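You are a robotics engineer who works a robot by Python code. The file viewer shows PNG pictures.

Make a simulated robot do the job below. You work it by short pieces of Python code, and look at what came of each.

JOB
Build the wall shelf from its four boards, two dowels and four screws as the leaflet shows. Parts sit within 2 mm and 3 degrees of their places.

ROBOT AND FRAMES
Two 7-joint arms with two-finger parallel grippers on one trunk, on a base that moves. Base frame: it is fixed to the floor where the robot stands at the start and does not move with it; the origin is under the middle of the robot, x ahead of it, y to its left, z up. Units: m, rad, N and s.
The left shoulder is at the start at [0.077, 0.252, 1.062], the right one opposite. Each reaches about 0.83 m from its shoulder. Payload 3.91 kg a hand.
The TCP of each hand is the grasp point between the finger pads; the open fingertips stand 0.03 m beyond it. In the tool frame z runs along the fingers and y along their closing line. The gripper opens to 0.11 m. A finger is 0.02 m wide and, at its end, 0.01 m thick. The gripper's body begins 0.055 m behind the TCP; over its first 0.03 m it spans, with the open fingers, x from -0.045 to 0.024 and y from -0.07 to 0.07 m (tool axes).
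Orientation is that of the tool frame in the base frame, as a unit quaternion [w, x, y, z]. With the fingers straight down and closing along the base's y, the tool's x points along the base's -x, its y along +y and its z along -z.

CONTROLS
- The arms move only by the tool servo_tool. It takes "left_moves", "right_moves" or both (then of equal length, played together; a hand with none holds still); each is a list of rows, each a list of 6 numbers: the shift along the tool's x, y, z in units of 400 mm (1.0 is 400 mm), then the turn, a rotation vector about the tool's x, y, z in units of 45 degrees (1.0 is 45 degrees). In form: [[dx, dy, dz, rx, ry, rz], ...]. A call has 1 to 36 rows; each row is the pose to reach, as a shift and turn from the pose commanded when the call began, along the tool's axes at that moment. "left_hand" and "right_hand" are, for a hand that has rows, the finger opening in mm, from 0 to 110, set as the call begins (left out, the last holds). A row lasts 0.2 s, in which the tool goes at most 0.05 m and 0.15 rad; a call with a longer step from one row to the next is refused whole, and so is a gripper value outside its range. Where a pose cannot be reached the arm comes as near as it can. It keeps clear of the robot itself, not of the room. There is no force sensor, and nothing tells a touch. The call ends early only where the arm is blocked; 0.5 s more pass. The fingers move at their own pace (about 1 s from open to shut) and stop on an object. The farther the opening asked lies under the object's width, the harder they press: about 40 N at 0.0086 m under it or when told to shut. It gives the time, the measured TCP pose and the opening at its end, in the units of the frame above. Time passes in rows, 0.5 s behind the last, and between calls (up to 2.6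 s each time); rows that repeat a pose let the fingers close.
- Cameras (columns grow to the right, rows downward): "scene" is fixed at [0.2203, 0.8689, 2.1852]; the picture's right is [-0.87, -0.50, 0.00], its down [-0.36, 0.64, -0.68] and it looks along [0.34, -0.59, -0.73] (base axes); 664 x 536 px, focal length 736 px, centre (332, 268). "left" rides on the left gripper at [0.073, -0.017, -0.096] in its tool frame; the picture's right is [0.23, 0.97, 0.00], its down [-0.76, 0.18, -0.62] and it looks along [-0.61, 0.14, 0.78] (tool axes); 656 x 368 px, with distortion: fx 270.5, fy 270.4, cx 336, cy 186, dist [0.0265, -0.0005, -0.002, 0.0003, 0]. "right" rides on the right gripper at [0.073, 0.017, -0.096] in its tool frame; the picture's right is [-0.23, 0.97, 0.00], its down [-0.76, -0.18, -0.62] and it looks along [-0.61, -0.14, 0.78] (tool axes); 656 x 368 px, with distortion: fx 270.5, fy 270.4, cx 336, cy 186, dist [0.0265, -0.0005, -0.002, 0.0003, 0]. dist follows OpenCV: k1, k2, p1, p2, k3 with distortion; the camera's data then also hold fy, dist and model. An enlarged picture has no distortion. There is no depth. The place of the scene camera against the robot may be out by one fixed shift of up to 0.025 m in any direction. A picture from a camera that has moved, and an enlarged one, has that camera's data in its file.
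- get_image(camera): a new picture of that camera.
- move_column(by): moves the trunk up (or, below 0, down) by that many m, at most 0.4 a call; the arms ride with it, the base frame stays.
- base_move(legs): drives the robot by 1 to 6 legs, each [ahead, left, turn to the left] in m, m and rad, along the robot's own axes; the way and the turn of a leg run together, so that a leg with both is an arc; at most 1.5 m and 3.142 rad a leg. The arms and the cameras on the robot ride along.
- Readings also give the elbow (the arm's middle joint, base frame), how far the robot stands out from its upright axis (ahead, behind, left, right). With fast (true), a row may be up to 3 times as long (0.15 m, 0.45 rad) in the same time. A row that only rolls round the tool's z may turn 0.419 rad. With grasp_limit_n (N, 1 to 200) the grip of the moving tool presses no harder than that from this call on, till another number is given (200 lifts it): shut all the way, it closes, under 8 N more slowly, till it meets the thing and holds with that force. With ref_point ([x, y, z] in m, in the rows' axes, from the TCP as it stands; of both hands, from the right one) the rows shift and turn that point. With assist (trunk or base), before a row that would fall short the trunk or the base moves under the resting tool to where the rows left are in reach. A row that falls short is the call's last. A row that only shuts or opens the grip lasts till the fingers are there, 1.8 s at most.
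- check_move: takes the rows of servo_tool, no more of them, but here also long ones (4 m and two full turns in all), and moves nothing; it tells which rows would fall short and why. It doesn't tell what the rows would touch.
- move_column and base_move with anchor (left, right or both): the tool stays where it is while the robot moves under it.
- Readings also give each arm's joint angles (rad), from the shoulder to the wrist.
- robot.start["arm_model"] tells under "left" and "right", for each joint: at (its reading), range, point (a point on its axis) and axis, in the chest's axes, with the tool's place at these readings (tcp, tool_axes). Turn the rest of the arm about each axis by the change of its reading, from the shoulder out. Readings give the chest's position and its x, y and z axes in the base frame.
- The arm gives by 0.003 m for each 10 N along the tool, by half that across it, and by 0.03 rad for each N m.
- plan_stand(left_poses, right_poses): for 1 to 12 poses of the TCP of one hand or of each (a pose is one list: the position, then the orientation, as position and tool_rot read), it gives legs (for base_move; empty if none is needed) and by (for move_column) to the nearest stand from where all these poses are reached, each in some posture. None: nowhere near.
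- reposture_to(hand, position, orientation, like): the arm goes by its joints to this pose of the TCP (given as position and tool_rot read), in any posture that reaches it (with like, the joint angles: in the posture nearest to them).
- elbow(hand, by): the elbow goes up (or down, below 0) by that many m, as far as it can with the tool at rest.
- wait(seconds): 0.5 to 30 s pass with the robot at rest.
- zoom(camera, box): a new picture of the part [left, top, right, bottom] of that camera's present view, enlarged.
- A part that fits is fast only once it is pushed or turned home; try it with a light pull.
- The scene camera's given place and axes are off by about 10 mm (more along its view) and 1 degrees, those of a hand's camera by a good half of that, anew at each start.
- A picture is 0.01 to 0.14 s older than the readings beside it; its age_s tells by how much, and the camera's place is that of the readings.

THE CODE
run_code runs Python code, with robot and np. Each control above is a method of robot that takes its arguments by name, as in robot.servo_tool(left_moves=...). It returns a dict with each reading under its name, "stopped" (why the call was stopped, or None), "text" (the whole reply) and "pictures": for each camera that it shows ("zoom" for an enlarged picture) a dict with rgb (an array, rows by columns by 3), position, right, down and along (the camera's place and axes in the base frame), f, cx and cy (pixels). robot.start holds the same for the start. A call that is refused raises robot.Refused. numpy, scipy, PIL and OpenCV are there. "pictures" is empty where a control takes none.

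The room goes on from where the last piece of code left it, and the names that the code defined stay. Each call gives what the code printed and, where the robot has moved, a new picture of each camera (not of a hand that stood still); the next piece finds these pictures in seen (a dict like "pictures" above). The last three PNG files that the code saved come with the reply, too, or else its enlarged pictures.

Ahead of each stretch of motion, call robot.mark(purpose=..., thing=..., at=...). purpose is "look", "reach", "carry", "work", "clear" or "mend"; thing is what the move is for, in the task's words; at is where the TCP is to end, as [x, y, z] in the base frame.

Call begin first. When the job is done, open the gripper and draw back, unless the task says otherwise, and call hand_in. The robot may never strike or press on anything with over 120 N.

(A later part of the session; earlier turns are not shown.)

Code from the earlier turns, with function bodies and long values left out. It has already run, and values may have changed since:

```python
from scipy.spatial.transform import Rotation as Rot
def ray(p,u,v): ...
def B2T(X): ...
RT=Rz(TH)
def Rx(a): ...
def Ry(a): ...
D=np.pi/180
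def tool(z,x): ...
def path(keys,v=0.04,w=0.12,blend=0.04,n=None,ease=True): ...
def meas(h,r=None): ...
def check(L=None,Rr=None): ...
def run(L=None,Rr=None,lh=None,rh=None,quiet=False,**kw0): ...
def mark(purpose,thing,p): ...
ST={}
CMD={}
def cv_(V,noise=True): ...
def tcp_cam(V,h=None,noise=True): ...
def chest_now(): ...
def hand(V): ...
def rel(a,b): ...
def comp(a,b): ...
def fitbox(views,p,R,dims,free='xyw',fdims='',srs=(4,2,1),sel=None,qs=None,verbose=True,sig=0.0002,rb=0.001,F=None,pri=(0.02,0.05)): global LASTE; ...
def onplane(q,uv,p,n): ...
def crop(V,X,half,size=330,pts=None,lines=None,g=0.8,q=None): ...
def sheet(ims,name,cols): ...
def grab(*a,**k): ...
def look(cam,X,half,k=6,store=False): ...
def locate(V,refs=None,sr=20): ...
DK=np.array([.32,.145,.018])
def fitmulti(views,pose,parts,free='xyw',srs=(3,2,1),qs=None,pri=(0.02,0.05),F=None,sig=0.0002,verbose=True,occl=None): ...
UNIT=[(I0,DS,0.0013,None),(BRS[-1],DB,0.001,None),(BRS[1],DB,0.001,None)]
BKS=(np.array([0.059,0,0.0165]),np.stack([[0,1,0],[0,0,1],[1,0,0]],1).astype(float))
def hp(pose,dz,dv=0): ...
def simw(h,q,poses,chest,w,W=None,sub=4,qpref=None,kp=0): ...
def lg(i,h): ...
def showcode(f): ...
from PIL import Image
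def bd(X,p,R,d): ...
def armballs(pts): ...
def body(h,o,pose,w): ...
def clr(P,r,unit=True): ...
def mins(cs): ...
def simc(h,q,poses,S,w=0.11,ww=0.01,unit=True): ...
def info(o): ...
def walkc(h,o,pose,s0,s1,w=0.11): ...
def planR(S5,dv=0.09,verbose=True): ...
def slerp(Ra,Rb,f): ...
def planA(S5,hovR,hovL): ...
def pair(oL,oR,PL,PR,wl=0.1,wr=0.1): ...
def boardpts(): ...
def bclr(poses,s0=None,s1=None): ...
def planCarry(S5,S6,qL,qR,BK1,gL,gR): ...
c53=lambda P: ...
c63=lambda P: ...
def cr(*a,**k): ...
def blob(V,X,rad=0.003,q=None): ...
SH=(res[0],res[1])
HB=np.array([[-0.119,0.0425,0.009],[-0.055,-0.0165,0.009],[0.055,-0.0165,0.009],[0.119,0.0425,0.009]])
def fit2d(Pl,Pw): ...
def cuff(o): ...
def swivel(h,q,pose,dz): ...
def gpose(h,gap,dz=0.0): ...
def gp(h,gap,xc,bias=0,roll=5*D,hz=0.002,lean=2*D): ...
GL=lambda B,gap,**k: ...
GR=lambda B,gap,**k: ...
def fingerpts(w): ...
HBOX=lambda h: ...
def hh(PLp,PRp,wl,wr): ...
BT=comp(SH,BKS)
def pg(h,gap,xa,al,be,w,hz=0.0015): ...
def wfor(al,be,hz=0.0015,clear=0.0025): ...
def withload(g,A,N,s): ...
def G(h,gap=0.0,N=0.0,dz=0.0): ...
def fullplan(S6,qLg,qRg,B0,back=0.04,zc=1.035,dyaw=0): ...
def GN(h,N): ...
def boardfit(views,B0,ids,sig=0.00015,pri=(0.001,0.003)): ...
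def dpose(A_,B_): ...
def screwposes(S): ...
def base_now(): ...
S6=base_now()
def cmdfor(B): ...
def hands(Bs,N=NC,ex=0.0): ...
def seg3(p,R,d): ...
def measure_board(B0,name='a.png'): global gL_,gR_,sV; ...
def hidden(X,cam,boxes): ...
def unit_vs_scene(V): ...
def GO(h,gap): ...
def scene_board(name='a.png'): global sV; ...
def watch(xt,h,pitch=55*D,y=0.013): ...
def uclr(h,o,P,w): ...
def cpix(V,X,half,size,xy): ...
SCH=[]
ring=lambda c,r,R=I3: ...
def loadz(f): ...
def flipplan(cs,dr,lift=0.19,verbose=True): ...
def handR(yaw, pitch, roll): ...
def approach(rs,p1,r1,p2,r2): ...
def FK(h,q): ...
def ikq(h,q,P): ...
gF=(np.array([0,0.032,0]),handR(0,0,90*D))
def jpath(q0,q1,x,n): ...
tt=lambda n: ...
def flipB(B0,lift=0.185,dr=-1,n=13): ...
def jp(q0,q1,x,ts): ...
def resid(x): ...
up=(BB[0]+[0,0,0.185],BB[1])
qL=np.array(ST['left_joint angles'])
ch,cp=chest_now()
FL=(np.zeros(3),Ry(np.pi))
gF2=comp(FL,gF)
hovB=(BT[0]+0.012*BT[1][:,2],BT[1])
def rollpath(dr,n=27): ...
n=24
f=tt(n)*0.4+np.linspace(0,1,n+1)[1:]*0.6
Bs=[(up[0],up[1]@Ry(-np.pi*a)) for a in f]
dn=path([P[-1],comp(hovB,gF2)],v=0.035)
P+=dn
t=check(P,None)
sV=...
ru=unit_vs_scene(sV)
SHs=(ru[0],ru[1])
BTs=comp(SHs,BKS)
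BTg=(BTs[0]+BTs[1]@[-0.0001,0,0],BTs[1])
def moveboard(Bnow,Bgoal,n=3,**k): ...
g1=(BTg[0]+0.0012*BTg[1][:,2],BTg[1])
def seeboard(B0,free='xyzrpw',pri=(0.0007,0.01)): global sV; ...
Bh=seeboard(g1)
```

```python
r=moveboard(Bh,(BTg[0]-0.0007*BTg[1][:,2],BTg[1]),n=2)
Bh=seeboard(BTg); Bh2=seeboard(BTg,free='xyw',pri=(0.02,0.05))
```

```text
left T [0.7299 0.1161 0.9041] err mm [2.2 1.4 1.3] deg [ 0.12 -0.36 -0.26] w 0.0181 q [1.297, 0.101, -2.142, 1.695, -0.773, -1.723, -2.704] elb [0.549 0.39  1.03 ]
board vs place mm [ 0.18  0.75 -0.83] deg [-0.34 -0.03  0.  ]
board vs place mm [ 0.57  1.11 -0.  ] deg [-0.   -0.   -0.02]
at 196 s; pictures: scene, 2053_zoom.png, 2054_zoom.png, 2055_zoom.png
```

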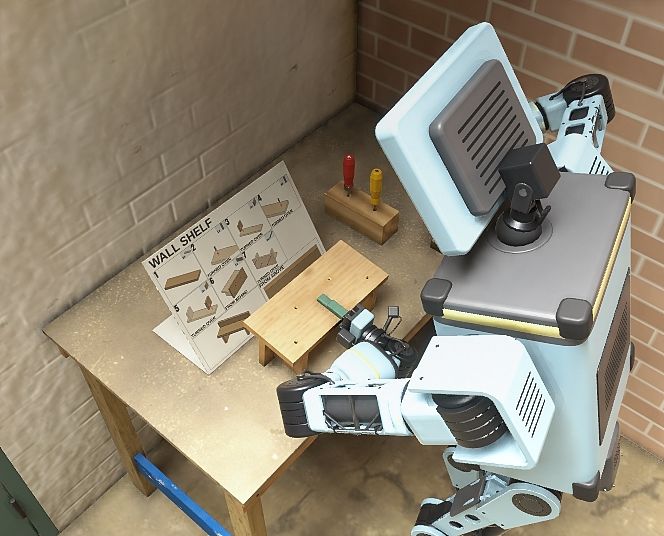

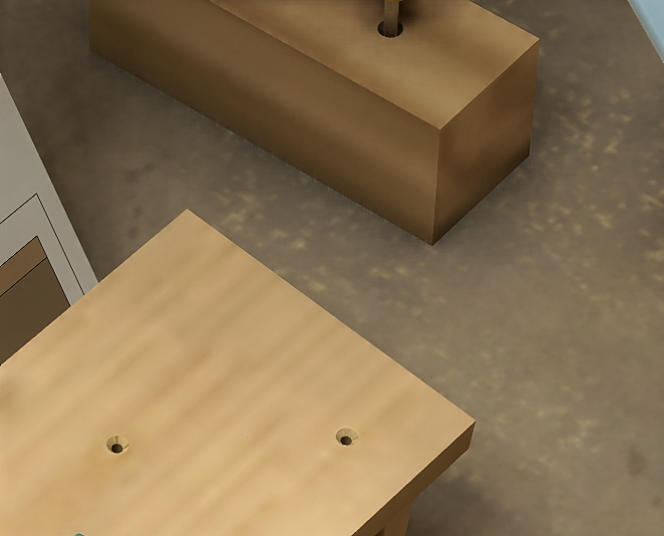

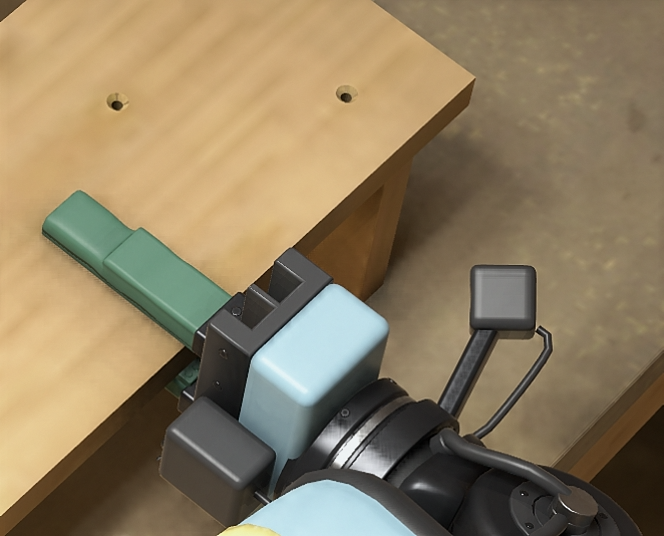

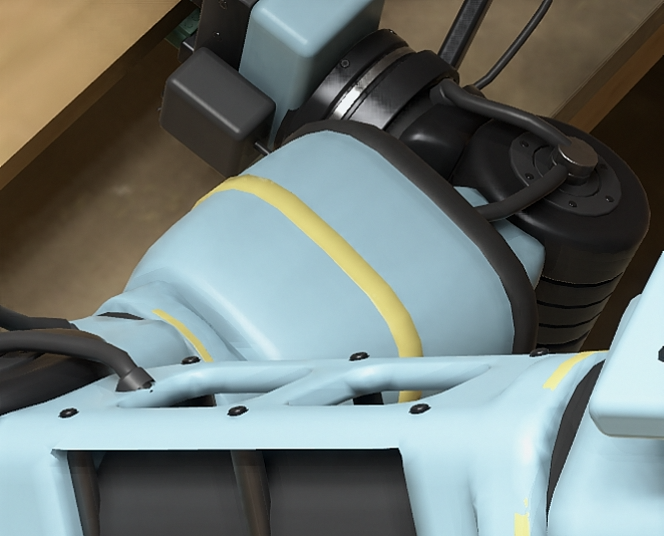

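```python
Bsn=Bh2; ru=unit_vs_scene(sV); print('unit',dpose(comp((ru[0],ru[1]),BKS),BTs))
Bn=(Bh2[0],Bh2[1]@Rx(-0.2*D))
r=moveboard(Bn,(BTg[0]+BTg[1]@[-0.0001,-0.0001,0.0],BTg[1]),n=2)
Bh=seeboard(BTg); Bh2=seeboard(BTg,free='xyw',pri=(0.02,0.05))
Bsn=Bh2; ru=unit_vs_scene(sV); print('unit',dpose(comp((ru[0],ru[1]),BKS),BTs))
XL=BT[0]+BT[1]@np.array([0.16,-0.0165,-0.009]); XB=BT[0]+BT[1]@np.array([0.119,0.0725,-0.009]); XR=BT[0]+BT[1]@np.array([-0.119,0.0725,-0.009])
sheet([cr(sV,X,0.022,450) for X in (XL,XB,XR)],'a.png',3)
```

```text
fit [0.7848 0.1137 0.8507] rv [ -1.   -96.85  -0.84] n [169] med 0.126 moved [-0.2   0.05 -0.57] sd [0.04 0.05 0.3 ]
unit mm [-0.05 -0.04 -0.  ] deg [ 0.    0.   -0.01]
left T [0.7292 0.1131 0.9027] err mm [ 0.4 -0.9 -0.4] deg [ 0.08 -0.11 -0.29] w 0.0181 q [1.299, 0.098, -2.138, 1.693, -0.766, -1.717, -2.707] elb [0.548 0.387 1.033]
board vs place mm [-1.08 -0.58 -0.79] deg [-0.05 -0.03  0.07]
board vs place mm [-0.7  -0.26 -0.  ] deg [-0.   -0.    0.06]
fit [0.7848 0.1137 0.8507] rv [ -0.98 -96.85  -0.82] n [179] med 0.11 moved [-0.23  0.08 -0.2 ] sd [0.05 0.05 0.26]
unit mm [-0.02 -0.02 -0.  ] deg [-0.   -0.    0.01]
at 197 s; pictures: scene, a.png
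```

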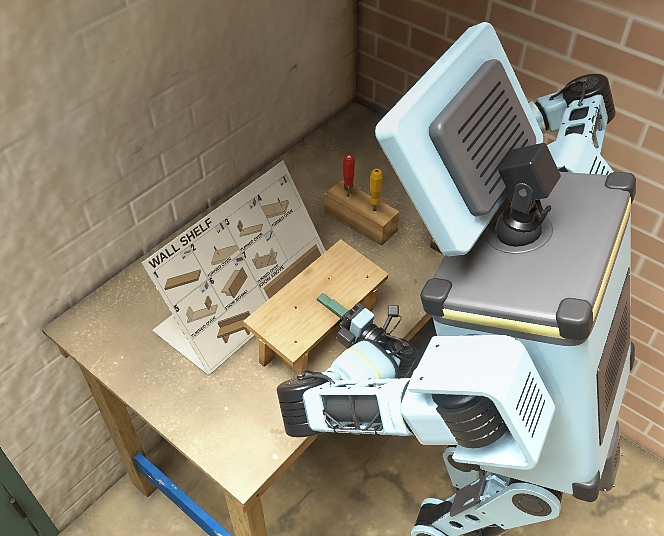

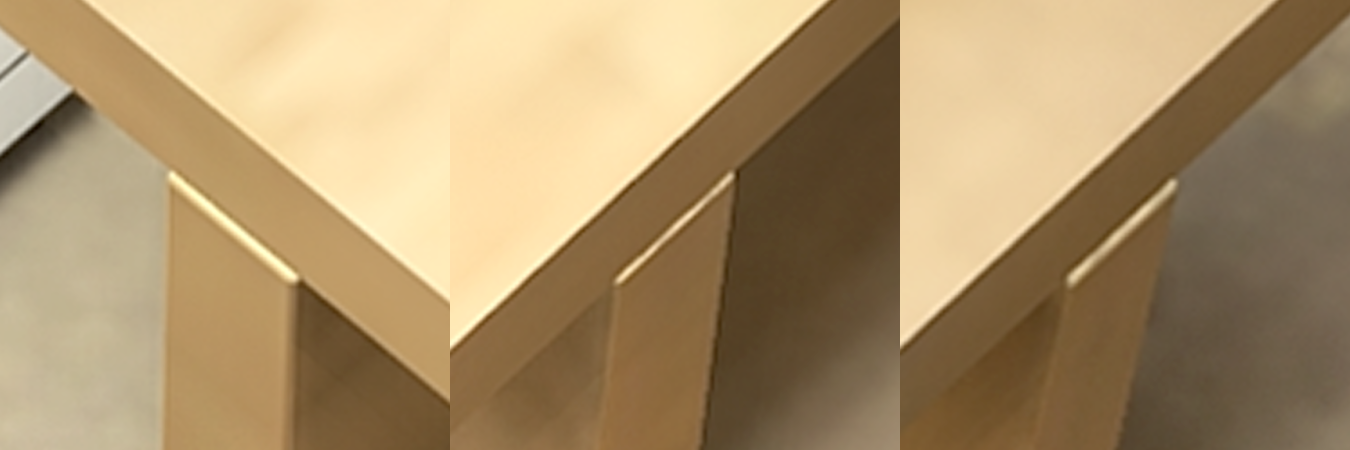

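```python
d=BTg[1]@np.array([0.00045,0.00015,-0.0005]); tgt=(CMD['left'][0]+d,CMD['left'][1])
mark('carry','back board',tgt[0]); r=run([tgt],None)
Bh2=seeboard(BTg,free='xyw',pri=(0.02,0.05))
```

```text
left T [0.7294 0.1131 0.9026] err mm [ 0.7 -1.4  0. ] deg [-0.03 -0.23 -0.29] w 0.0181 q [1.297, 0.098, -2.138, 1.691, -0.768, -1.717, -2.705] elb [0.55  0.386 1.031]
board vs place mm [-0.81 -0.4   0.  ] deg [ 0.   -0.    0.05]
at 197 s; pictures: scene, 2090_zoom.png, 2091_zoom.png, 2092_zoom.png
```

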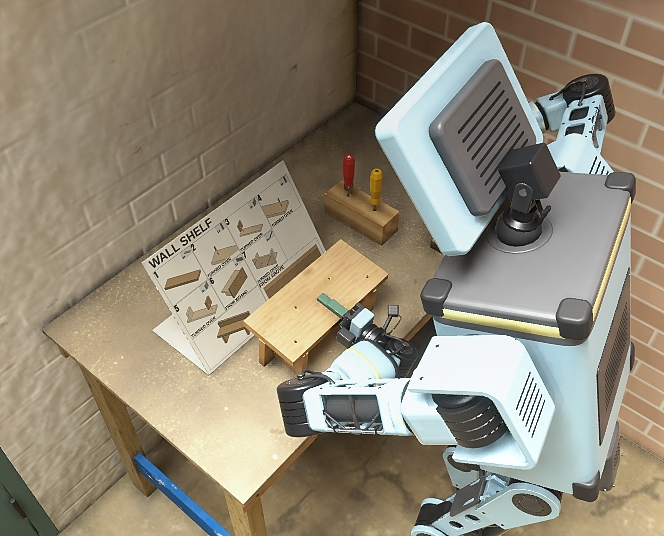

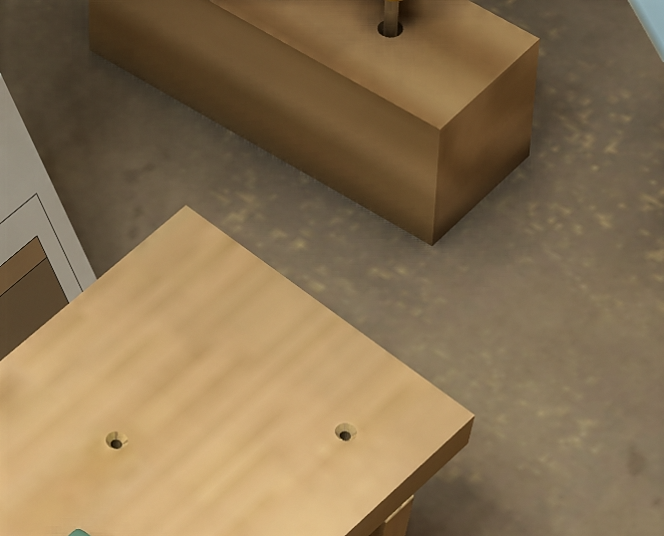

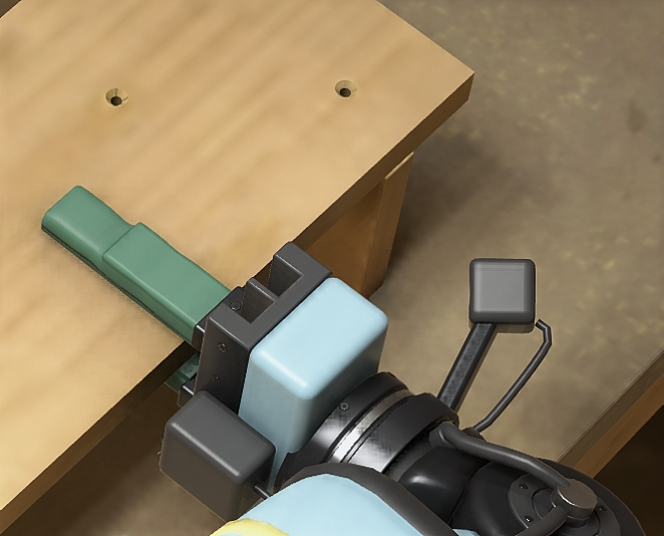

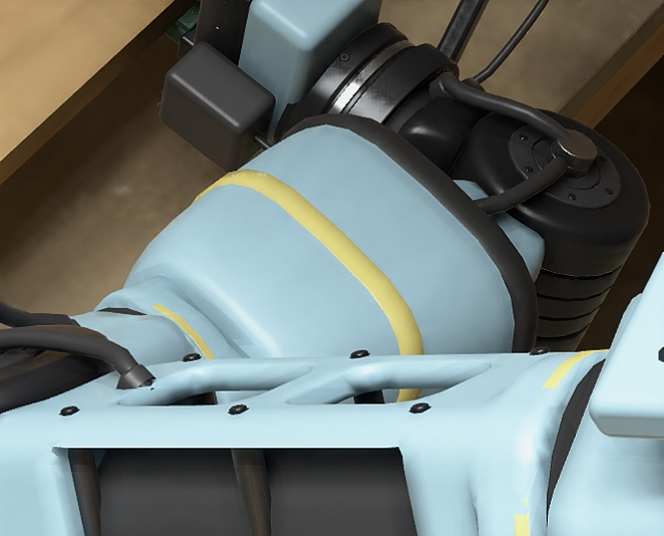

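```python
d=BTg[1]@np.array([0.0008,0.0004,0.0]); tgt=(CMD['left'][0]+d,CMD['left'][1])
mark('carry','back board',tgt[0]); r=run([tgt],None)
Bh2=seeboard(BTg,free='xyw',pri=(0.02,0.05))
sheet([cr(sV,X,0.022,450) for X in (XL,XB,XR)],'a.png',3)
```

```text
left T [0.7291 0.1146 0.9036] err mm [ 0.8 -0.6  1.1] deg [-0.03 -0.23 -0.29] w 0.0181 q [1.297, 0.099, -2.14, 1.691, -0.77, -1.717, -2.704] elb [0.551 0.389 1.03 ]
board vs place mm [-0.14 -0.22 -0.  ] deg [-0.   -0.   -0.03]
at 197 s; pictures: scene, a.png
```

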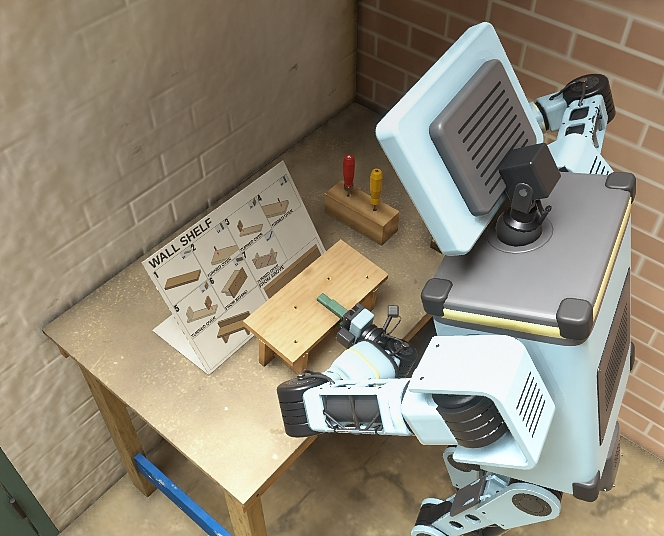

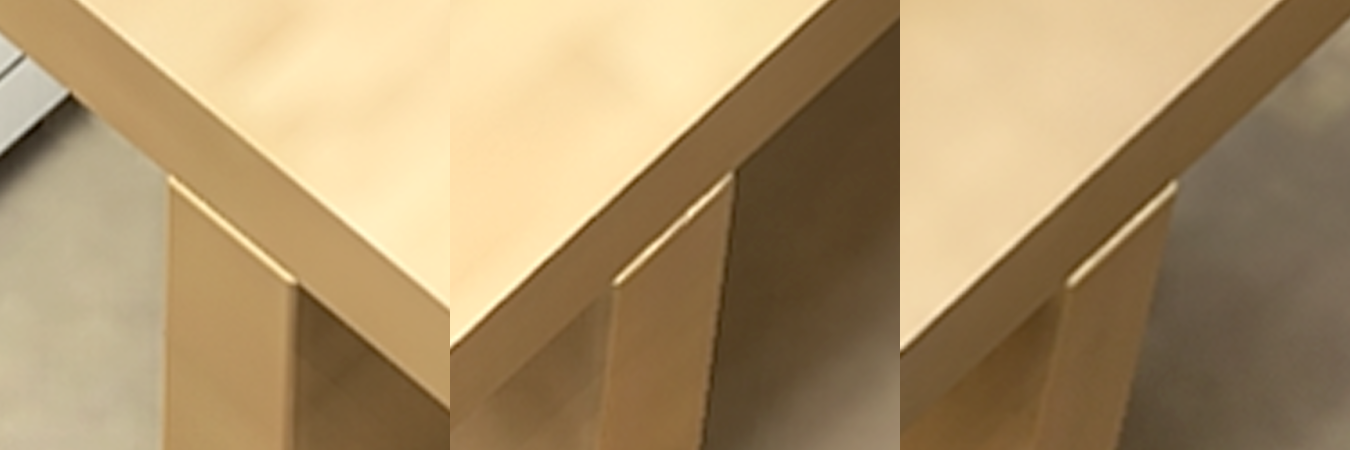

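```python
mark('clear','back board',CMD['left'][0]); r=run([CMD['left']]*2,None,lh=62)
BB=seeboard(BTg,free='xyw',pri=(0.02,0.05)); Bsn=BB
qL=np.array(ST['left_joint angles']); qR=np.array(ST['right_joint angles']); ch,cp=chest_now()
UNIT5=UNIT+[(rel(SH,BB),DK,0.0,None)]; UB=[(comp(SH,l),d) for l,d,_,_ in UNIT5]
WP=watch(0.20,0.010)
print(rel(BB,CMD['left'])[1].round(2),handR(0,0,-90*D).round(2))
for p1,p2,r1,r2 in [(25,50,-70,-30),(35,65,-60,-25),(40,60,-75,-35)]:
    K=[CMD['left'],comp(BB,(np.array([0.0,0.118,0.0]),handR(0,0,-90*D))),comp(BB,(np.array([0.09,0.135,0.045]),handR(15*D,p1*D,r1*D))),comp(BB,(np.array([0.20,0.08,0.065]),handR(60*D,p2*D,r2*D))),WP]
    P=path(K,w=0.13); o=simw('left',qL,P,(ch,cp),0.0); print(len(P),info(o),'min|q6|',min(abs(a[0][5]) for a in o).round(2),uclr('left',o,P,0.062).round(3))
```

```text
left T [0.7291 0.1155 0.9024] err mm [ 0.7  0.3 -0.1] deg [-0.03 -0.12 -0.41] w 0.0625 q [1.297, 0.101, -2.138, 1.691, -0.77, -1.716, -2.702] elb [0.55  0.386 1.03 ]
board vs place mm [-0.11 -0.22 -0.  ] deg [-0.   -0.   -0.03]
[[-1.    0.    0.01]
 [-0.01  0.   -1.  ]
 [-0.   -1.   -0.  ]] [[-1.  0.  0.]
 [ 0.  0. -1.]
 [-0. -1.  0.]]
28 q [ 0.87  0.46 -0.37  1.49 -1.57  1.64 -3.  ] elb [0.439 0.494 0.984] reach 0.512 err 0.1334 limmargin 0.00 min|q6| 0.1 [0.021 0.022 0.022 0.025 0.026 0.03  0.035 0.04  0.037 0.03  0.025 0.018 0.012 0.013 0.016 0.02  0.029 0.04  0.044 0.04  0.036 0.033 0.032 0.031 0.033 0.037
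 0.038 0.039]
30 q [ 0.87  0.46 -0.38  1.49 -1.57  1.64 -3.  ] elb [0.439 0.495 0.984] reach 0.512 err 0.1847 limmargin 0.00 min|q6| 0.09 [0.021 0.022 0.023 0.026 0.026 0.029 0.032 0.036 0.041 0.043 0.038 0.032 0.026 0.019 0.016 0.019 0.024 0.031 0.04  0.041 0.04  0.037 0.034 0.032 0.032 0.032
 0.034 0.037 0.038 0.039]
31 q [ 0.87  0.46 -0.38  1.49 -1.57  1.64 -3.  ] elb [0.439 0.495 0.984] reach 0.512 err 0.1619 limmargin 0.00 min|q6| 0.09 [0.021 0.022 0.023 0.027 0.029 0.032 0.037 0.041 0.044 0.046 0.044 0.037 0.03  0.024 0.019 0.018 0.023 0.03  0.038 0.042 0.041 0.038 0.035 0.033 0.032 0.031
 0.032 0.034 0.037 0.038 0.039]
at 199 s; pictures: scene, left, 2116_zoom.png, 2117_zoom.png, 2118_zoom.png
```

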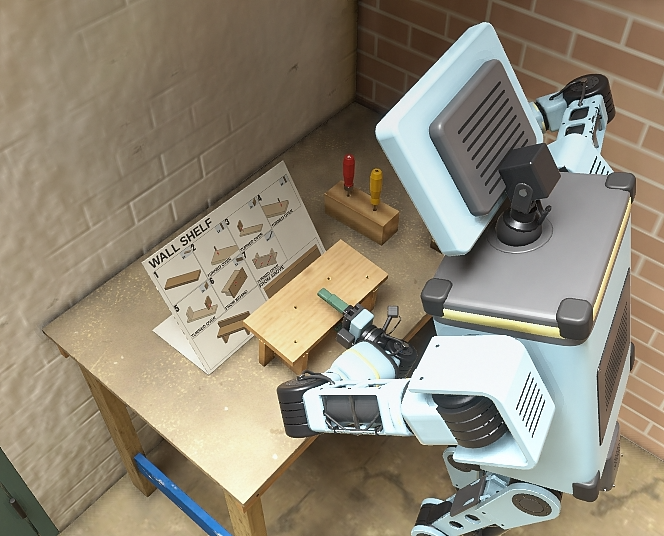

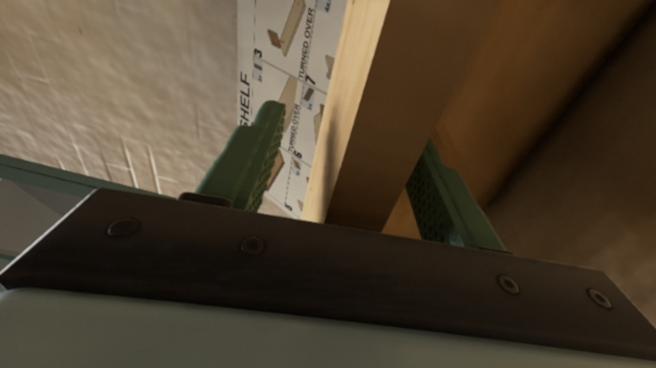

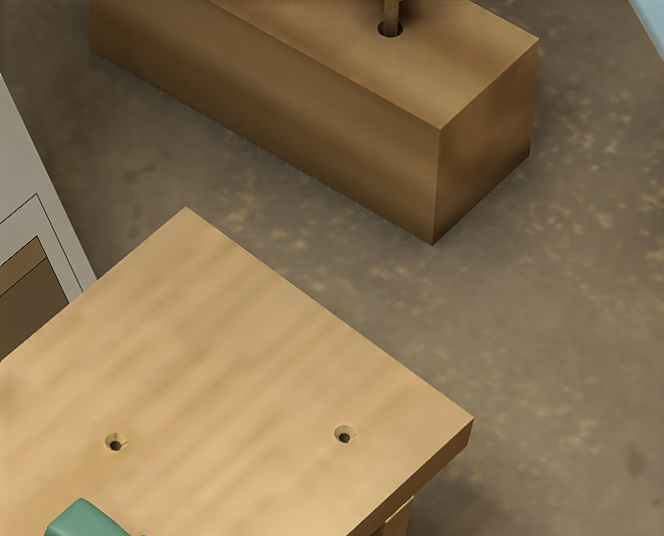

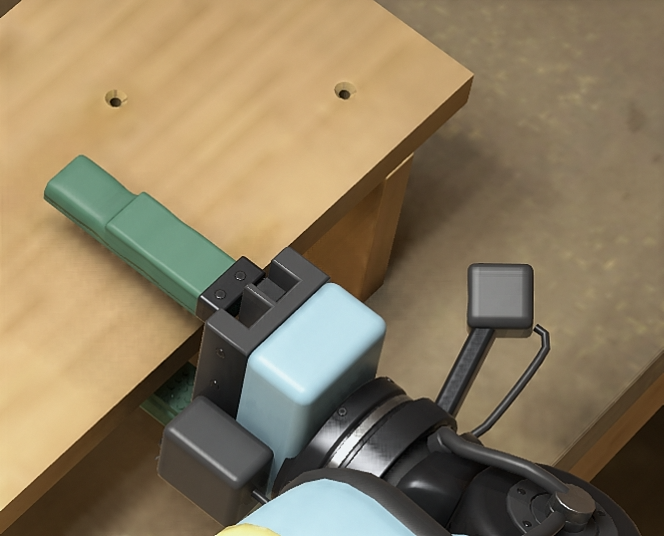

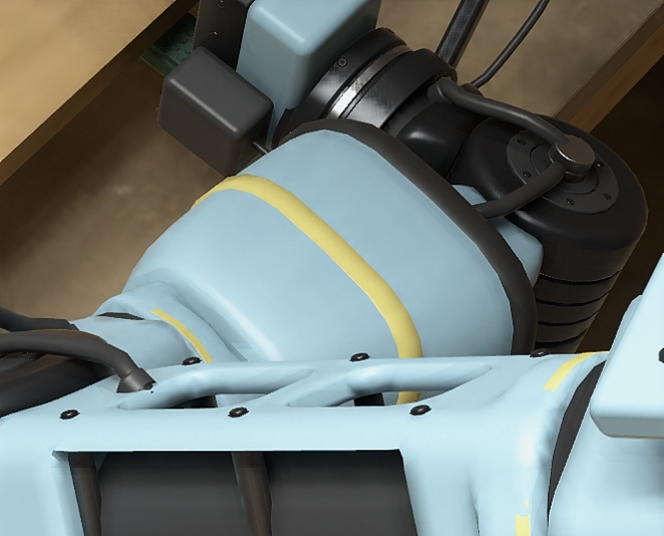

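```python
SAX=RT@np.array([0.057,-0.018,1.0]); SAX/=np.linalg.norm(SAX)
RS=tool(-SAX,RT@np.array([-1.0,0,0])); print(RS.T@RS)
OFFR=RT@np.array([0.0019,-0.0019,-0.001])
def gscrew(i,up=0.0): return (SCH[i]+SAX*(0.023+up)-OFFR,RS)
PL=path([CMD['left'],(CMD['left'][0]+BB[1][:,1]*0.085,CMD['left'][1])],n=6)
PR=path([CMD['right'],gscrew(0,0.018),gscrew(0)],n=6)
o=simw('left',qL,PL,(ch,cp),0.0); print(info(o))
t=check(PL,PR); print(t)
if t.startswith('every'):
    mark('reach','screw',PR[-1][0]); r=run(PL,PR,rh=20)
    kR=grab('right',k=6); locate(kR); hand(kR)
    p,R=meas('right'); X=p+R@[0,0,0.023]
    Image.fromarray(cr(kR,X,0.025,800,pts=[X,SCH[0]])).save('a.png')
```

```text
[[ 1. -0.  0.]
 [-0.  1. -0.]
 [ 0. -0.  1.]]
q [ 1.21  0.11 -2.24  1.84 -0.88 -1.92 -2.78] elb [0.529 0.387 1.004] reach 0.467 err 0.0000 limmargin 0.09
every row is in reach
left T [0.6447 0.1175 0.8921] err mm [ 0.7  0.5 -0.3] deg [-0.03 -0.12 -0.41] w 0.0625 q [1.086, 0.192, -2.1, 1.834, -1.019, -1.784, -2.871] elb [0.5   0.403 0.978]
right T [ 0.6956 -0.2866  0.8679] err mm [ 0.7 -0.5 -0.6] deg [ 0.12 -0.52  0.23] w 0.0193 q [0.963, 1.527, -1.218, 2.128, 1.29, -1.159, 0.874] elb [ 0.513 -0.491  1.192]
view 84 right ref 0 matches 46 inl 42 rms mm 0.11 mean shift mm [0.062  0.0499]
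view 84 few matches 0
located [ 0.2  0.5 -0.2  2.  -0.5  0.7]
tcp fit [ 0.6959 -0.2866  0.868 ] fit-cmd mm [ 0.98 -0.49 -0.45] cam-cmd [ 0.85 -0.6  -0.8 ] read-cmd [ 0.71 -0.47 -0.56] rot fit-cmd deg [ 0.07 -0.36  0.26]
at 200 s; pictures: scene, right, left, a.png
```

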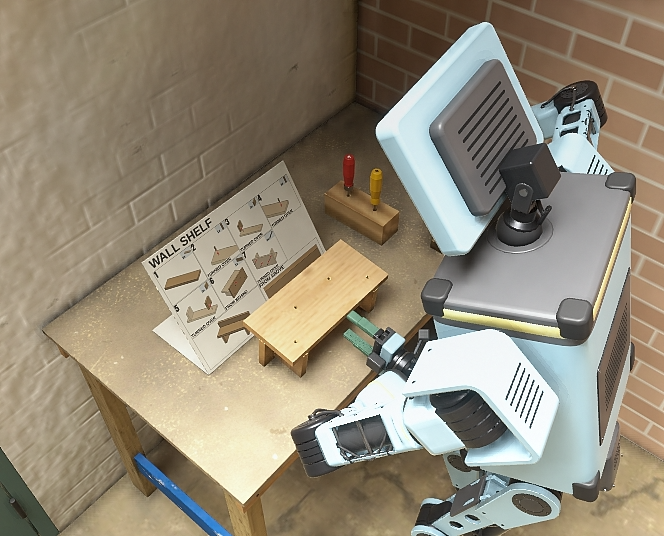

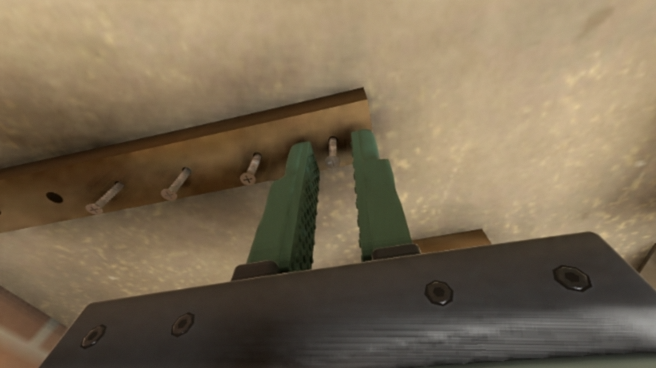

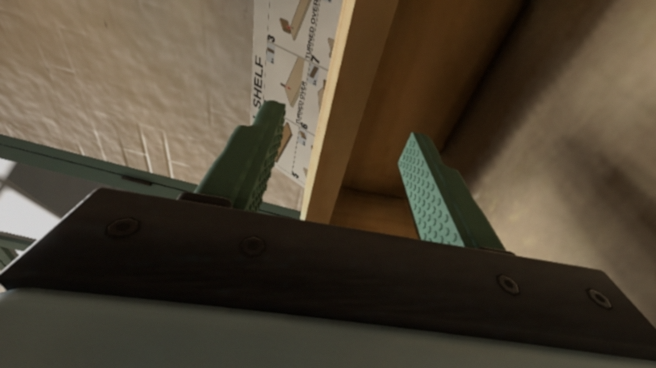

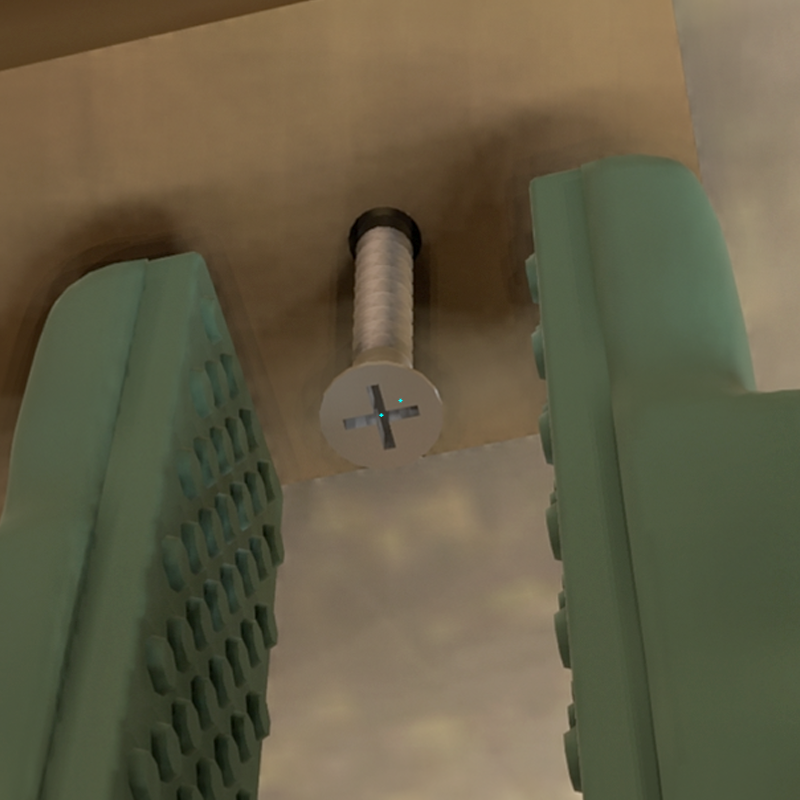

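```python
NB=BB[1][:,2]; RH_=BB[1]@tool([0,0,-1],[0,1,0])
HW=[BB[0]+BB[1]@h for h in HB]
LT=0.063     # TCP to screw tip, first guess
def overhole(i,h,off=np.zeros(3)): return (HW[i]+NB*(LT+h)-off,RH_)
def carry_screw(i,g,h,off=np.zeros(3)):
    K=[g,(g[0]+SAX*0.035,g[1]),(np.r_[g[0][:2]*0.8+0.2*HW[0][:2],0.985],slerp(g[1],RH_,0.3)),((HW[i]-BB[1][:,0]*0.04)+NB*(LT+0.035),RH_),overhole(i,h,off)]
    return path(K,v=0.044,blend=0.03)
g=(CMD['right'][0]+RT@np.array([0.0009,-0.0012,-0.0005]),RS)
PR=[g]*4+carry_screw(3,g,0.014)
qR=np.array(ST['right_joint angles']); qL=np.array(ST['left_joint angles'])
o,c=simc('right',qR,PR,S6,0.01,ww=0); print(len(PR),info(o),c)
oLs=simw('left',qL,[CMD['left']],chest_now(),0.0)[0]
print(pair([oLs]*len(PR),o,[CMD['left']]*len(PR),PR,0.062,0.01).min())
tips=np.array([p+R[:,2]*LT for p,R in PR]); print(np.min([bd(tips,b[0],b[1],dm) for b,dm in UB],0).round(3))
t=check(None,PR); print(t)
if t.startswith('every'):
    mark('carry','screw',PR[-1][0]); r=run(None,PR,rh=0,grasp_limit_n=20)
```

```text
20 q [ 1.5  -0.03 -1.32  1.51  1.08 -1.82  1.68] elb [ 0.698 -0.068  1.117] reach 0.507 err 0.0000 limmargin 0.10 {'block': 0.083, 'rack': 0.014, 'screws': 0.005, 'yel': 0.1, 'red': 0.174, 'leaf': 0.196, 'wall': 0.056, 'unit': 0.065}
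0.047
[0.255 0.255 0.255 0.255 0.253 0.241 0.213 0.187 0.148 0.105 0.064 0.028 0.023 0.026 0.028 0.03  0.033 0.032 0.019 0.014]
every row is in reach
right T [0.7142 0.2334 0.9867] err mm [ 2.6 -0.6 -0.9] deg [-0.25  0.15  0.03] w 0.0064 q [1.628, 0.005, -1.454, 1.531, 1.223, -1.698, 1.74] elb [ 0.712 -0.071  1.15 ]
at 205 s; pictures: scene, right
```

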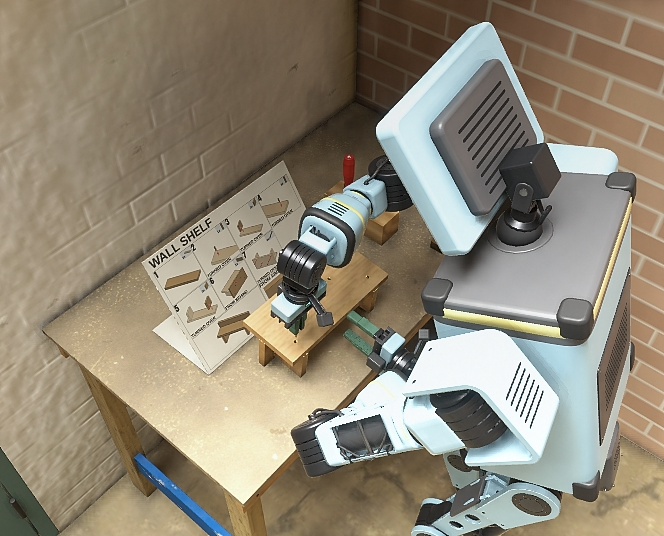

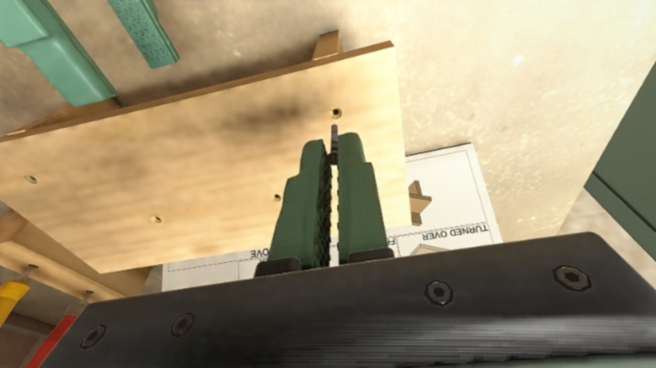

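```python
X=HW[3]+NB*0.022
a=look('right',X,0.035,k=6); b=look('scene',X,0.04,k=6)
p,R=meas('right'); pts=[HW[3],p+R@[0,0,0.023],p+R@[0,0,LT]]
ia,fa=crop(a,X,0.03,750,pts=pts); ib,fb=crop(b,X,0.03,750,pts=pts); sheet([ia,ib],'a.png',2)
```

```text
at 205 s; pictures: a.png
```

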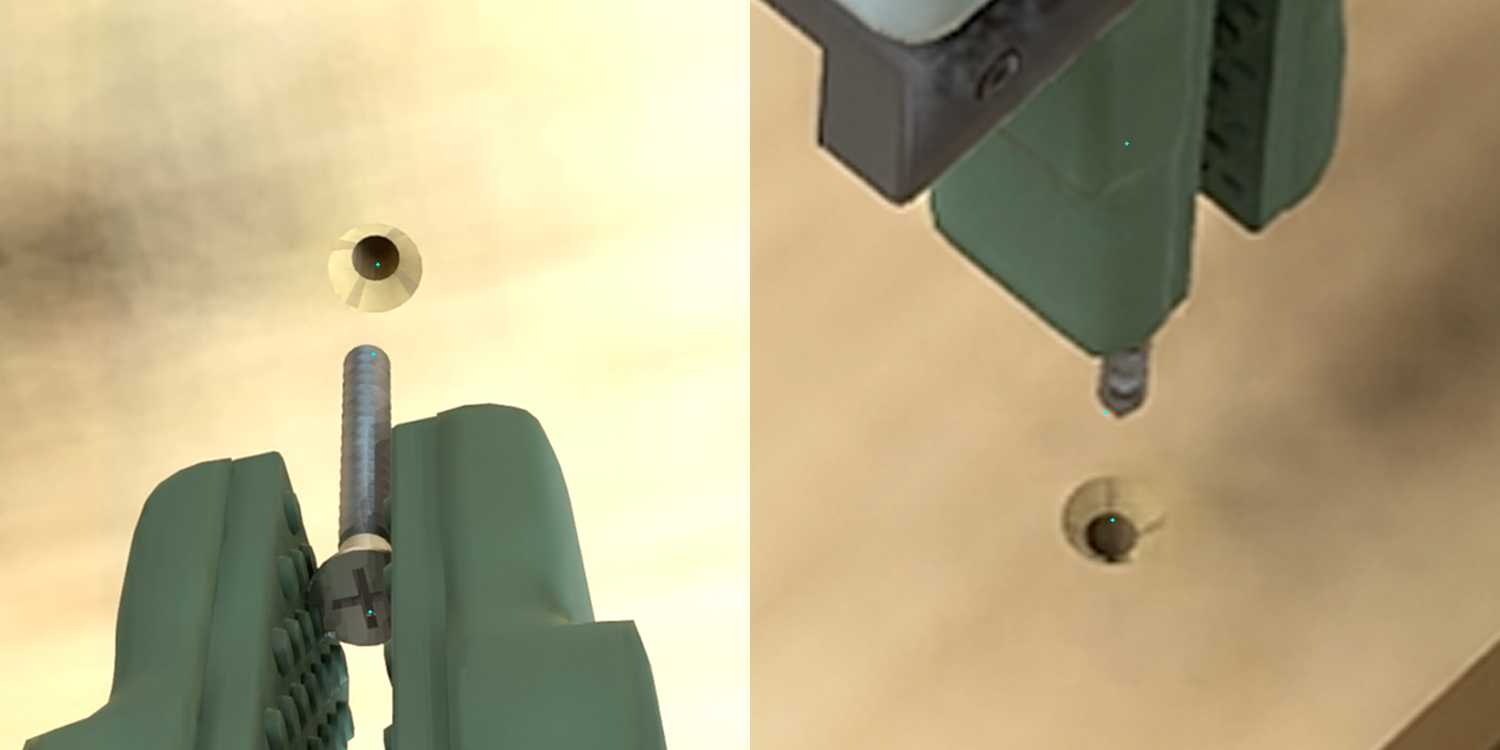

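```python
def shifted(V,uv,X):
    """camera of V moved sideways so that X is seen at uv"""
    q=dict(cv_(V)); Y=onplane(q,uv,X,q['along']); q['position']=q['position']+(X-Y); return q
def rdir(q,uv):
    o,d=ray(q,uv[0],uv[1]); return np.array(o),np.array(d)/np.linalg.norm(d)
qa=shifted(a,fa((376,268)),HW[3]); qb=shifted(b,fb((363,519)),HW[3])
print((qa['position']-cv_(a)['position'])*1e3,(qb['position']-cv_(b)['position'])*1e3)
o1,d1=rdir(qa,fa((367,367))); _,d2=rdir(qa,fa((364,599))); na=np.cross(d1,d2); na/=np.linalg.norm(na)
tip=onplane(qb,fb((371,417)),o1,na)
sh_=qa['position']-cv_(a)['position']; pt,Rt=tcp_cam(a)
head=onplane(qa,fa((364,599)),pt+sh_+Rt[:,2]*0.0235,Rt[:,2])
loc=lambda X,i=3:((X-HW[i])@BB[1]*1e3).round(2)
print('tip',loc(tip),'head',loc(head),'len',np.linalg.norm(head-tip),'tcp',loc(pt+sh_),'cmd',loc(CMD['right'][0]))
print('in tool: tip',((tip-pt-sh_)@Rt*1e3).round(2),'head',((head-pt-sh_)@Rt*1e3).round(2))
for z in (0.017,0.018,0.019): print(z,loc(onplane(qa,fa((367,367)),HW[3]+NB*z,NB)))
```

```text
[-0.1775  0.2174 -0.247 ] [ 0.0493  0.0658 -0.0288]
tip [-0.8  -0.76 13.8 ] head [-0.74 -1.56 51.99] len 0.03819690439118669 tcp [-0.4  -2.2  75.49] cmd [-0.  0. 77.]
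in tool: tip [ 1.36 -0.13 61.69] head [ 0.61 -0.23 23.5 ]
0.017 [-0.89 -1.16 17.  ]
0.018 [-0.76 -0.7  18.  ]
0.019 [-0.63 -0.23 19.  ]
at 205 s; pictures: none, as the robot has not moved
```

```python
def aim(tip,head,i,depth,frac=1.0):
    ax=(head-tip)/np.linalg.norm(head-tip); rv=np.cross(ax,NB)*frac
    Q=Rot.from_rotvec(rv).as_matrix(); p,R=CMD['right']
    return (HW[i]-NB*depth+Q@(p-tip),Q@R)
g1=aim(tip,head,3,-0.006); g2=aim(tip,head,3,0.002)
PR=path([CMD['right'],g1,g2],n=4,blend=0.005)
mark('carry','screw',g2[0]); r=run(None,PR)
X=HW[3]+NB*0.012
a=look('right',X,0.03,k=6); b=look('scene',X,0.04,k=6)
p,R=meas('right'); pts=[HW[3],HW[3]+NB*0.01,HW[3]+NB*0.036]
ia,fa=crop(a,X,0.025,750,pts=pts); ib,fb=crop(b,X,0.025,750,pts=pts); sheet([ia,ib],'a.png',2)
```

```text
right T [0.7122 0.2339 0.9706] err mm [ 0.8 -0.9 -1. ] deg [0.   0.12 0.03] w 0.0064 q [1.616, 0.009, -1.494, 1.536, 1.196, -1.66, 1.752] elb [ 0.709 -0.075  1.145]
at 206 s; pictures: scene, right, a.png
```

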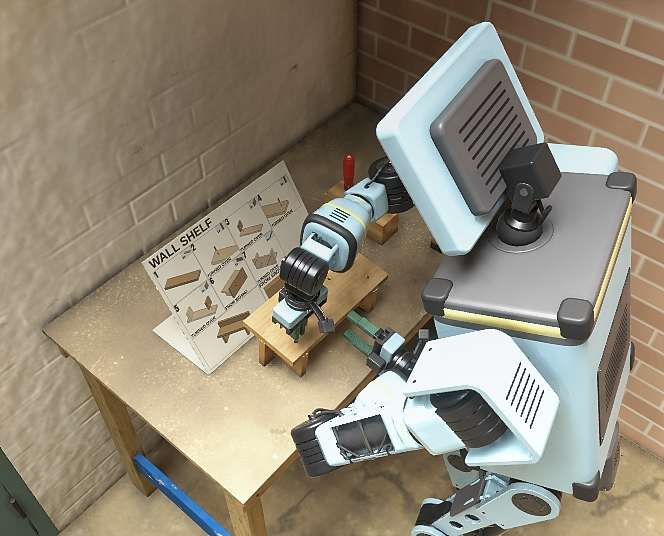

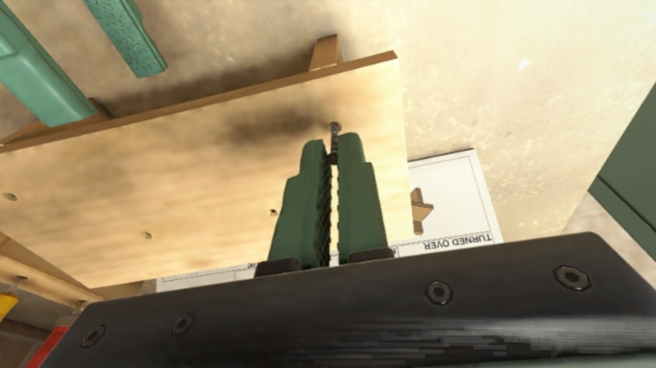

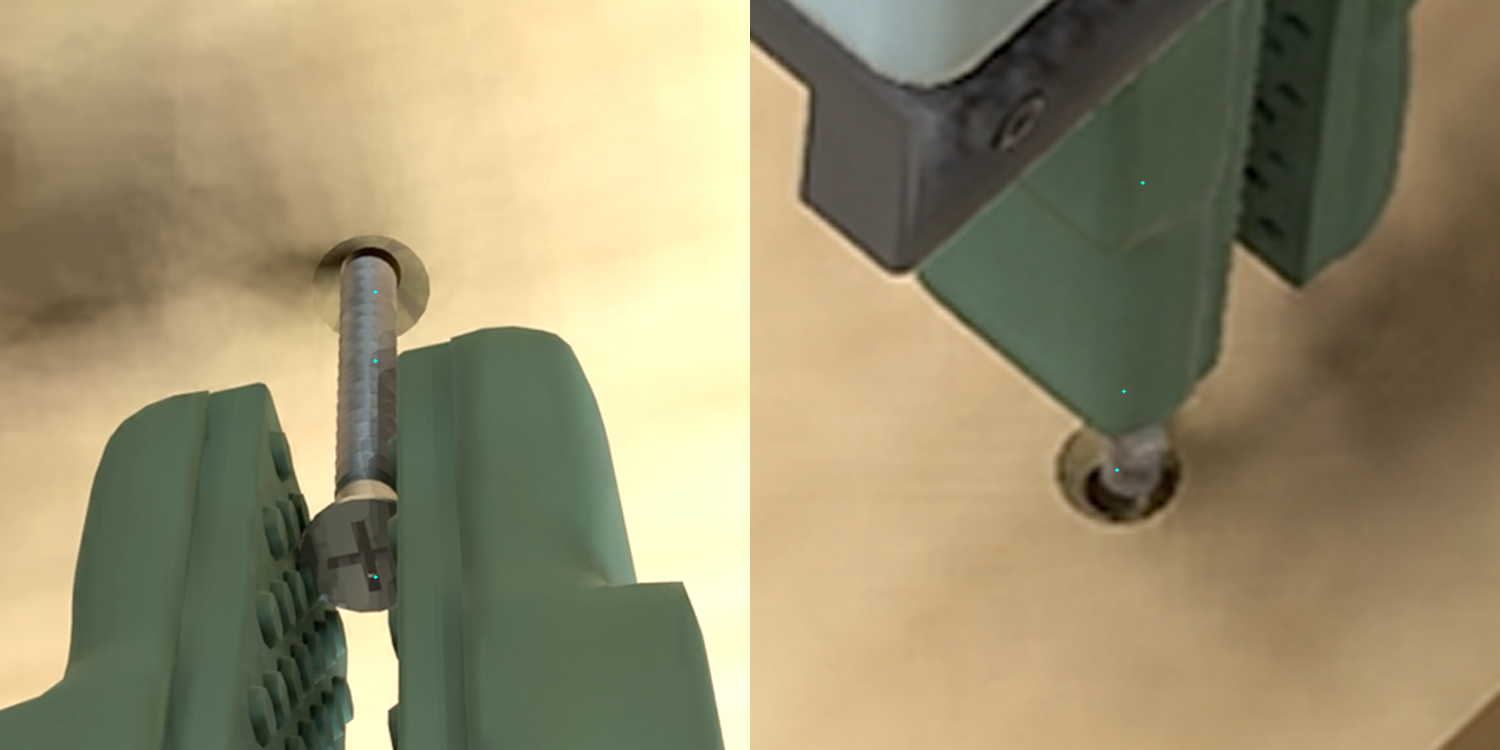

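```python
p,R=CMD['right']; d=BB[1]@np.array([0.0003,-0.0013,0])
PR=[(p+d-NB*0.0005,R),(p+d-NB*0.004,R),(p+d-NB*0.010,R)]
mark('carry','screw',PR[-1][0]); r=run(None,PR)
a=look('right',X,0.03,k=6); b=look('scene',X,0.04,k=6)
ia,fa=crop(a,X,0.025,600,pts=pts); ib,fb=crop(b,X,0.025,600,pts=pts); sheet([ia,ib],'a.png',2)
Bq=seeboard(BB,free='xyw',pri=(0.02,0.05))
```

```text
right T [0.7149 0.2353 0.9619] err mm [1.  0.3 0.1] deg [0.1  0.35 0.03] w 0.0064 q [1.6, 0.01, -1.503, 1.524, 1.182, -1.644, 1.744] elb [ 0.71  -0.072  1.142]
board vs place mm [-0.12 -0.16 -0.  ] deg [ 0.   -0.   -0.04]
at 207 s; pictures: scene, right, a.png
```

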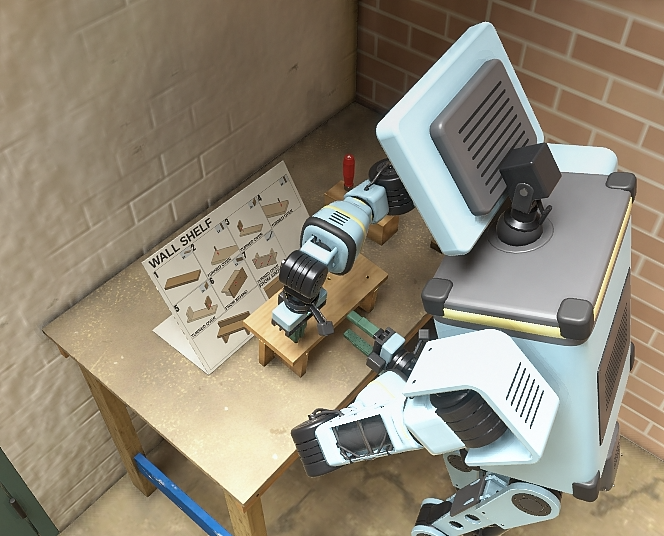

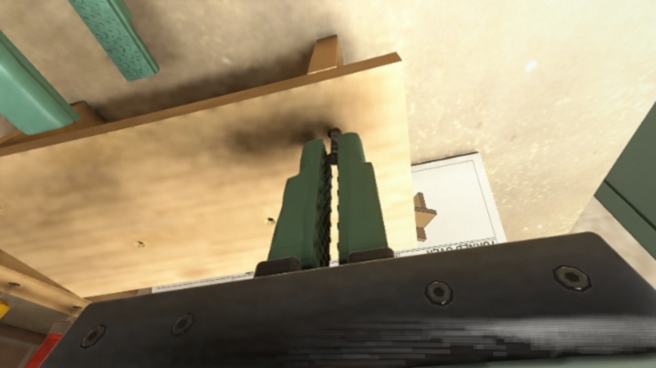

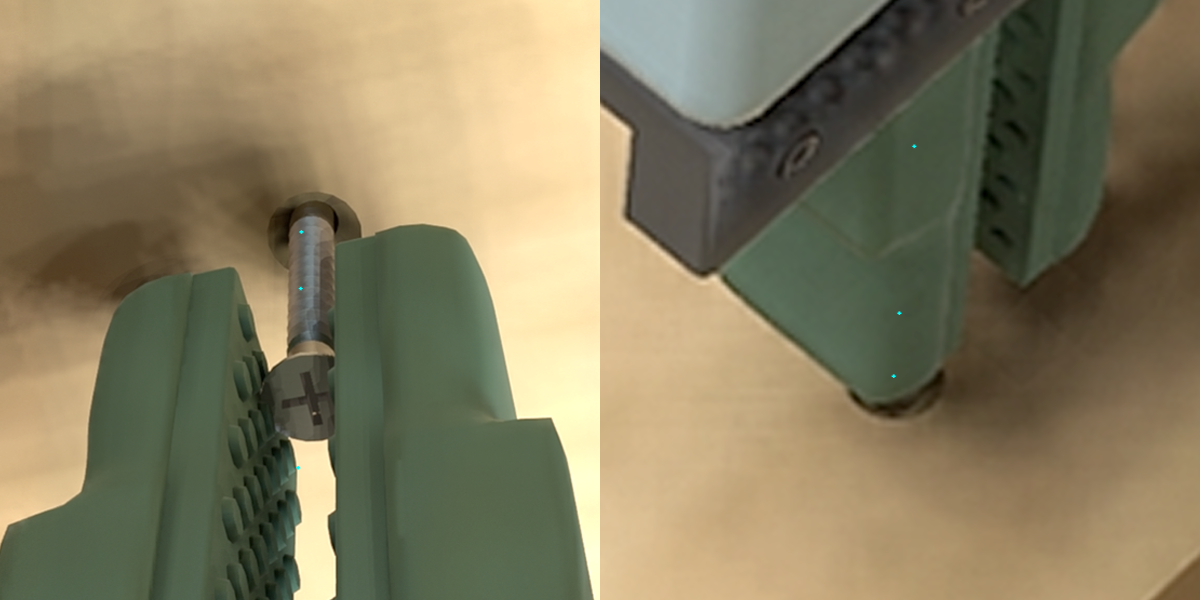

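```python
import inspect
OFFR=RT@np.array([0.001,-0.0005,-0.0005])
g=CMD['right']
up=(g[0]+NB*0.04,g[1])
K=[g,up,(np.r_[up[0][:2]*0.25+0.75*SCH[1][:2],0.985],slerp(g[1],RS,0.7)),gscrew(1,0.05),gscrew(1,0.018)]
P=path(K,v=0.044,blend=0.03)
print(len(P),check(None,P)[:200])
mark('clear','screw',up[0])
r=run(None,[g,g],rh=20)
V=look('right',HW[3]+NB*0.01,0.03,k=6); S=look('scene',HW[3]+NB*0.01,0.04,k=6)
sheet([cr(V,HW[3]+NB*0.012,0.03,size=500),cr(S,HW[3]+NB*0.012,0.04,size=500)],'a.png',2)
```

```text
17 every row is in reach
right T [0.7149 0.2352 0.9618] err mm [ 1.   0.2 -0. ] deg [0.1  0.35 0.03] w 0.0204 q [1.6, 0.01, -1.503, 1.524, 1.182, -1.644, 1.744] elb [ 0.71  -0.072  1.142]
at 208 s; pictures: scene, right, a.png
```

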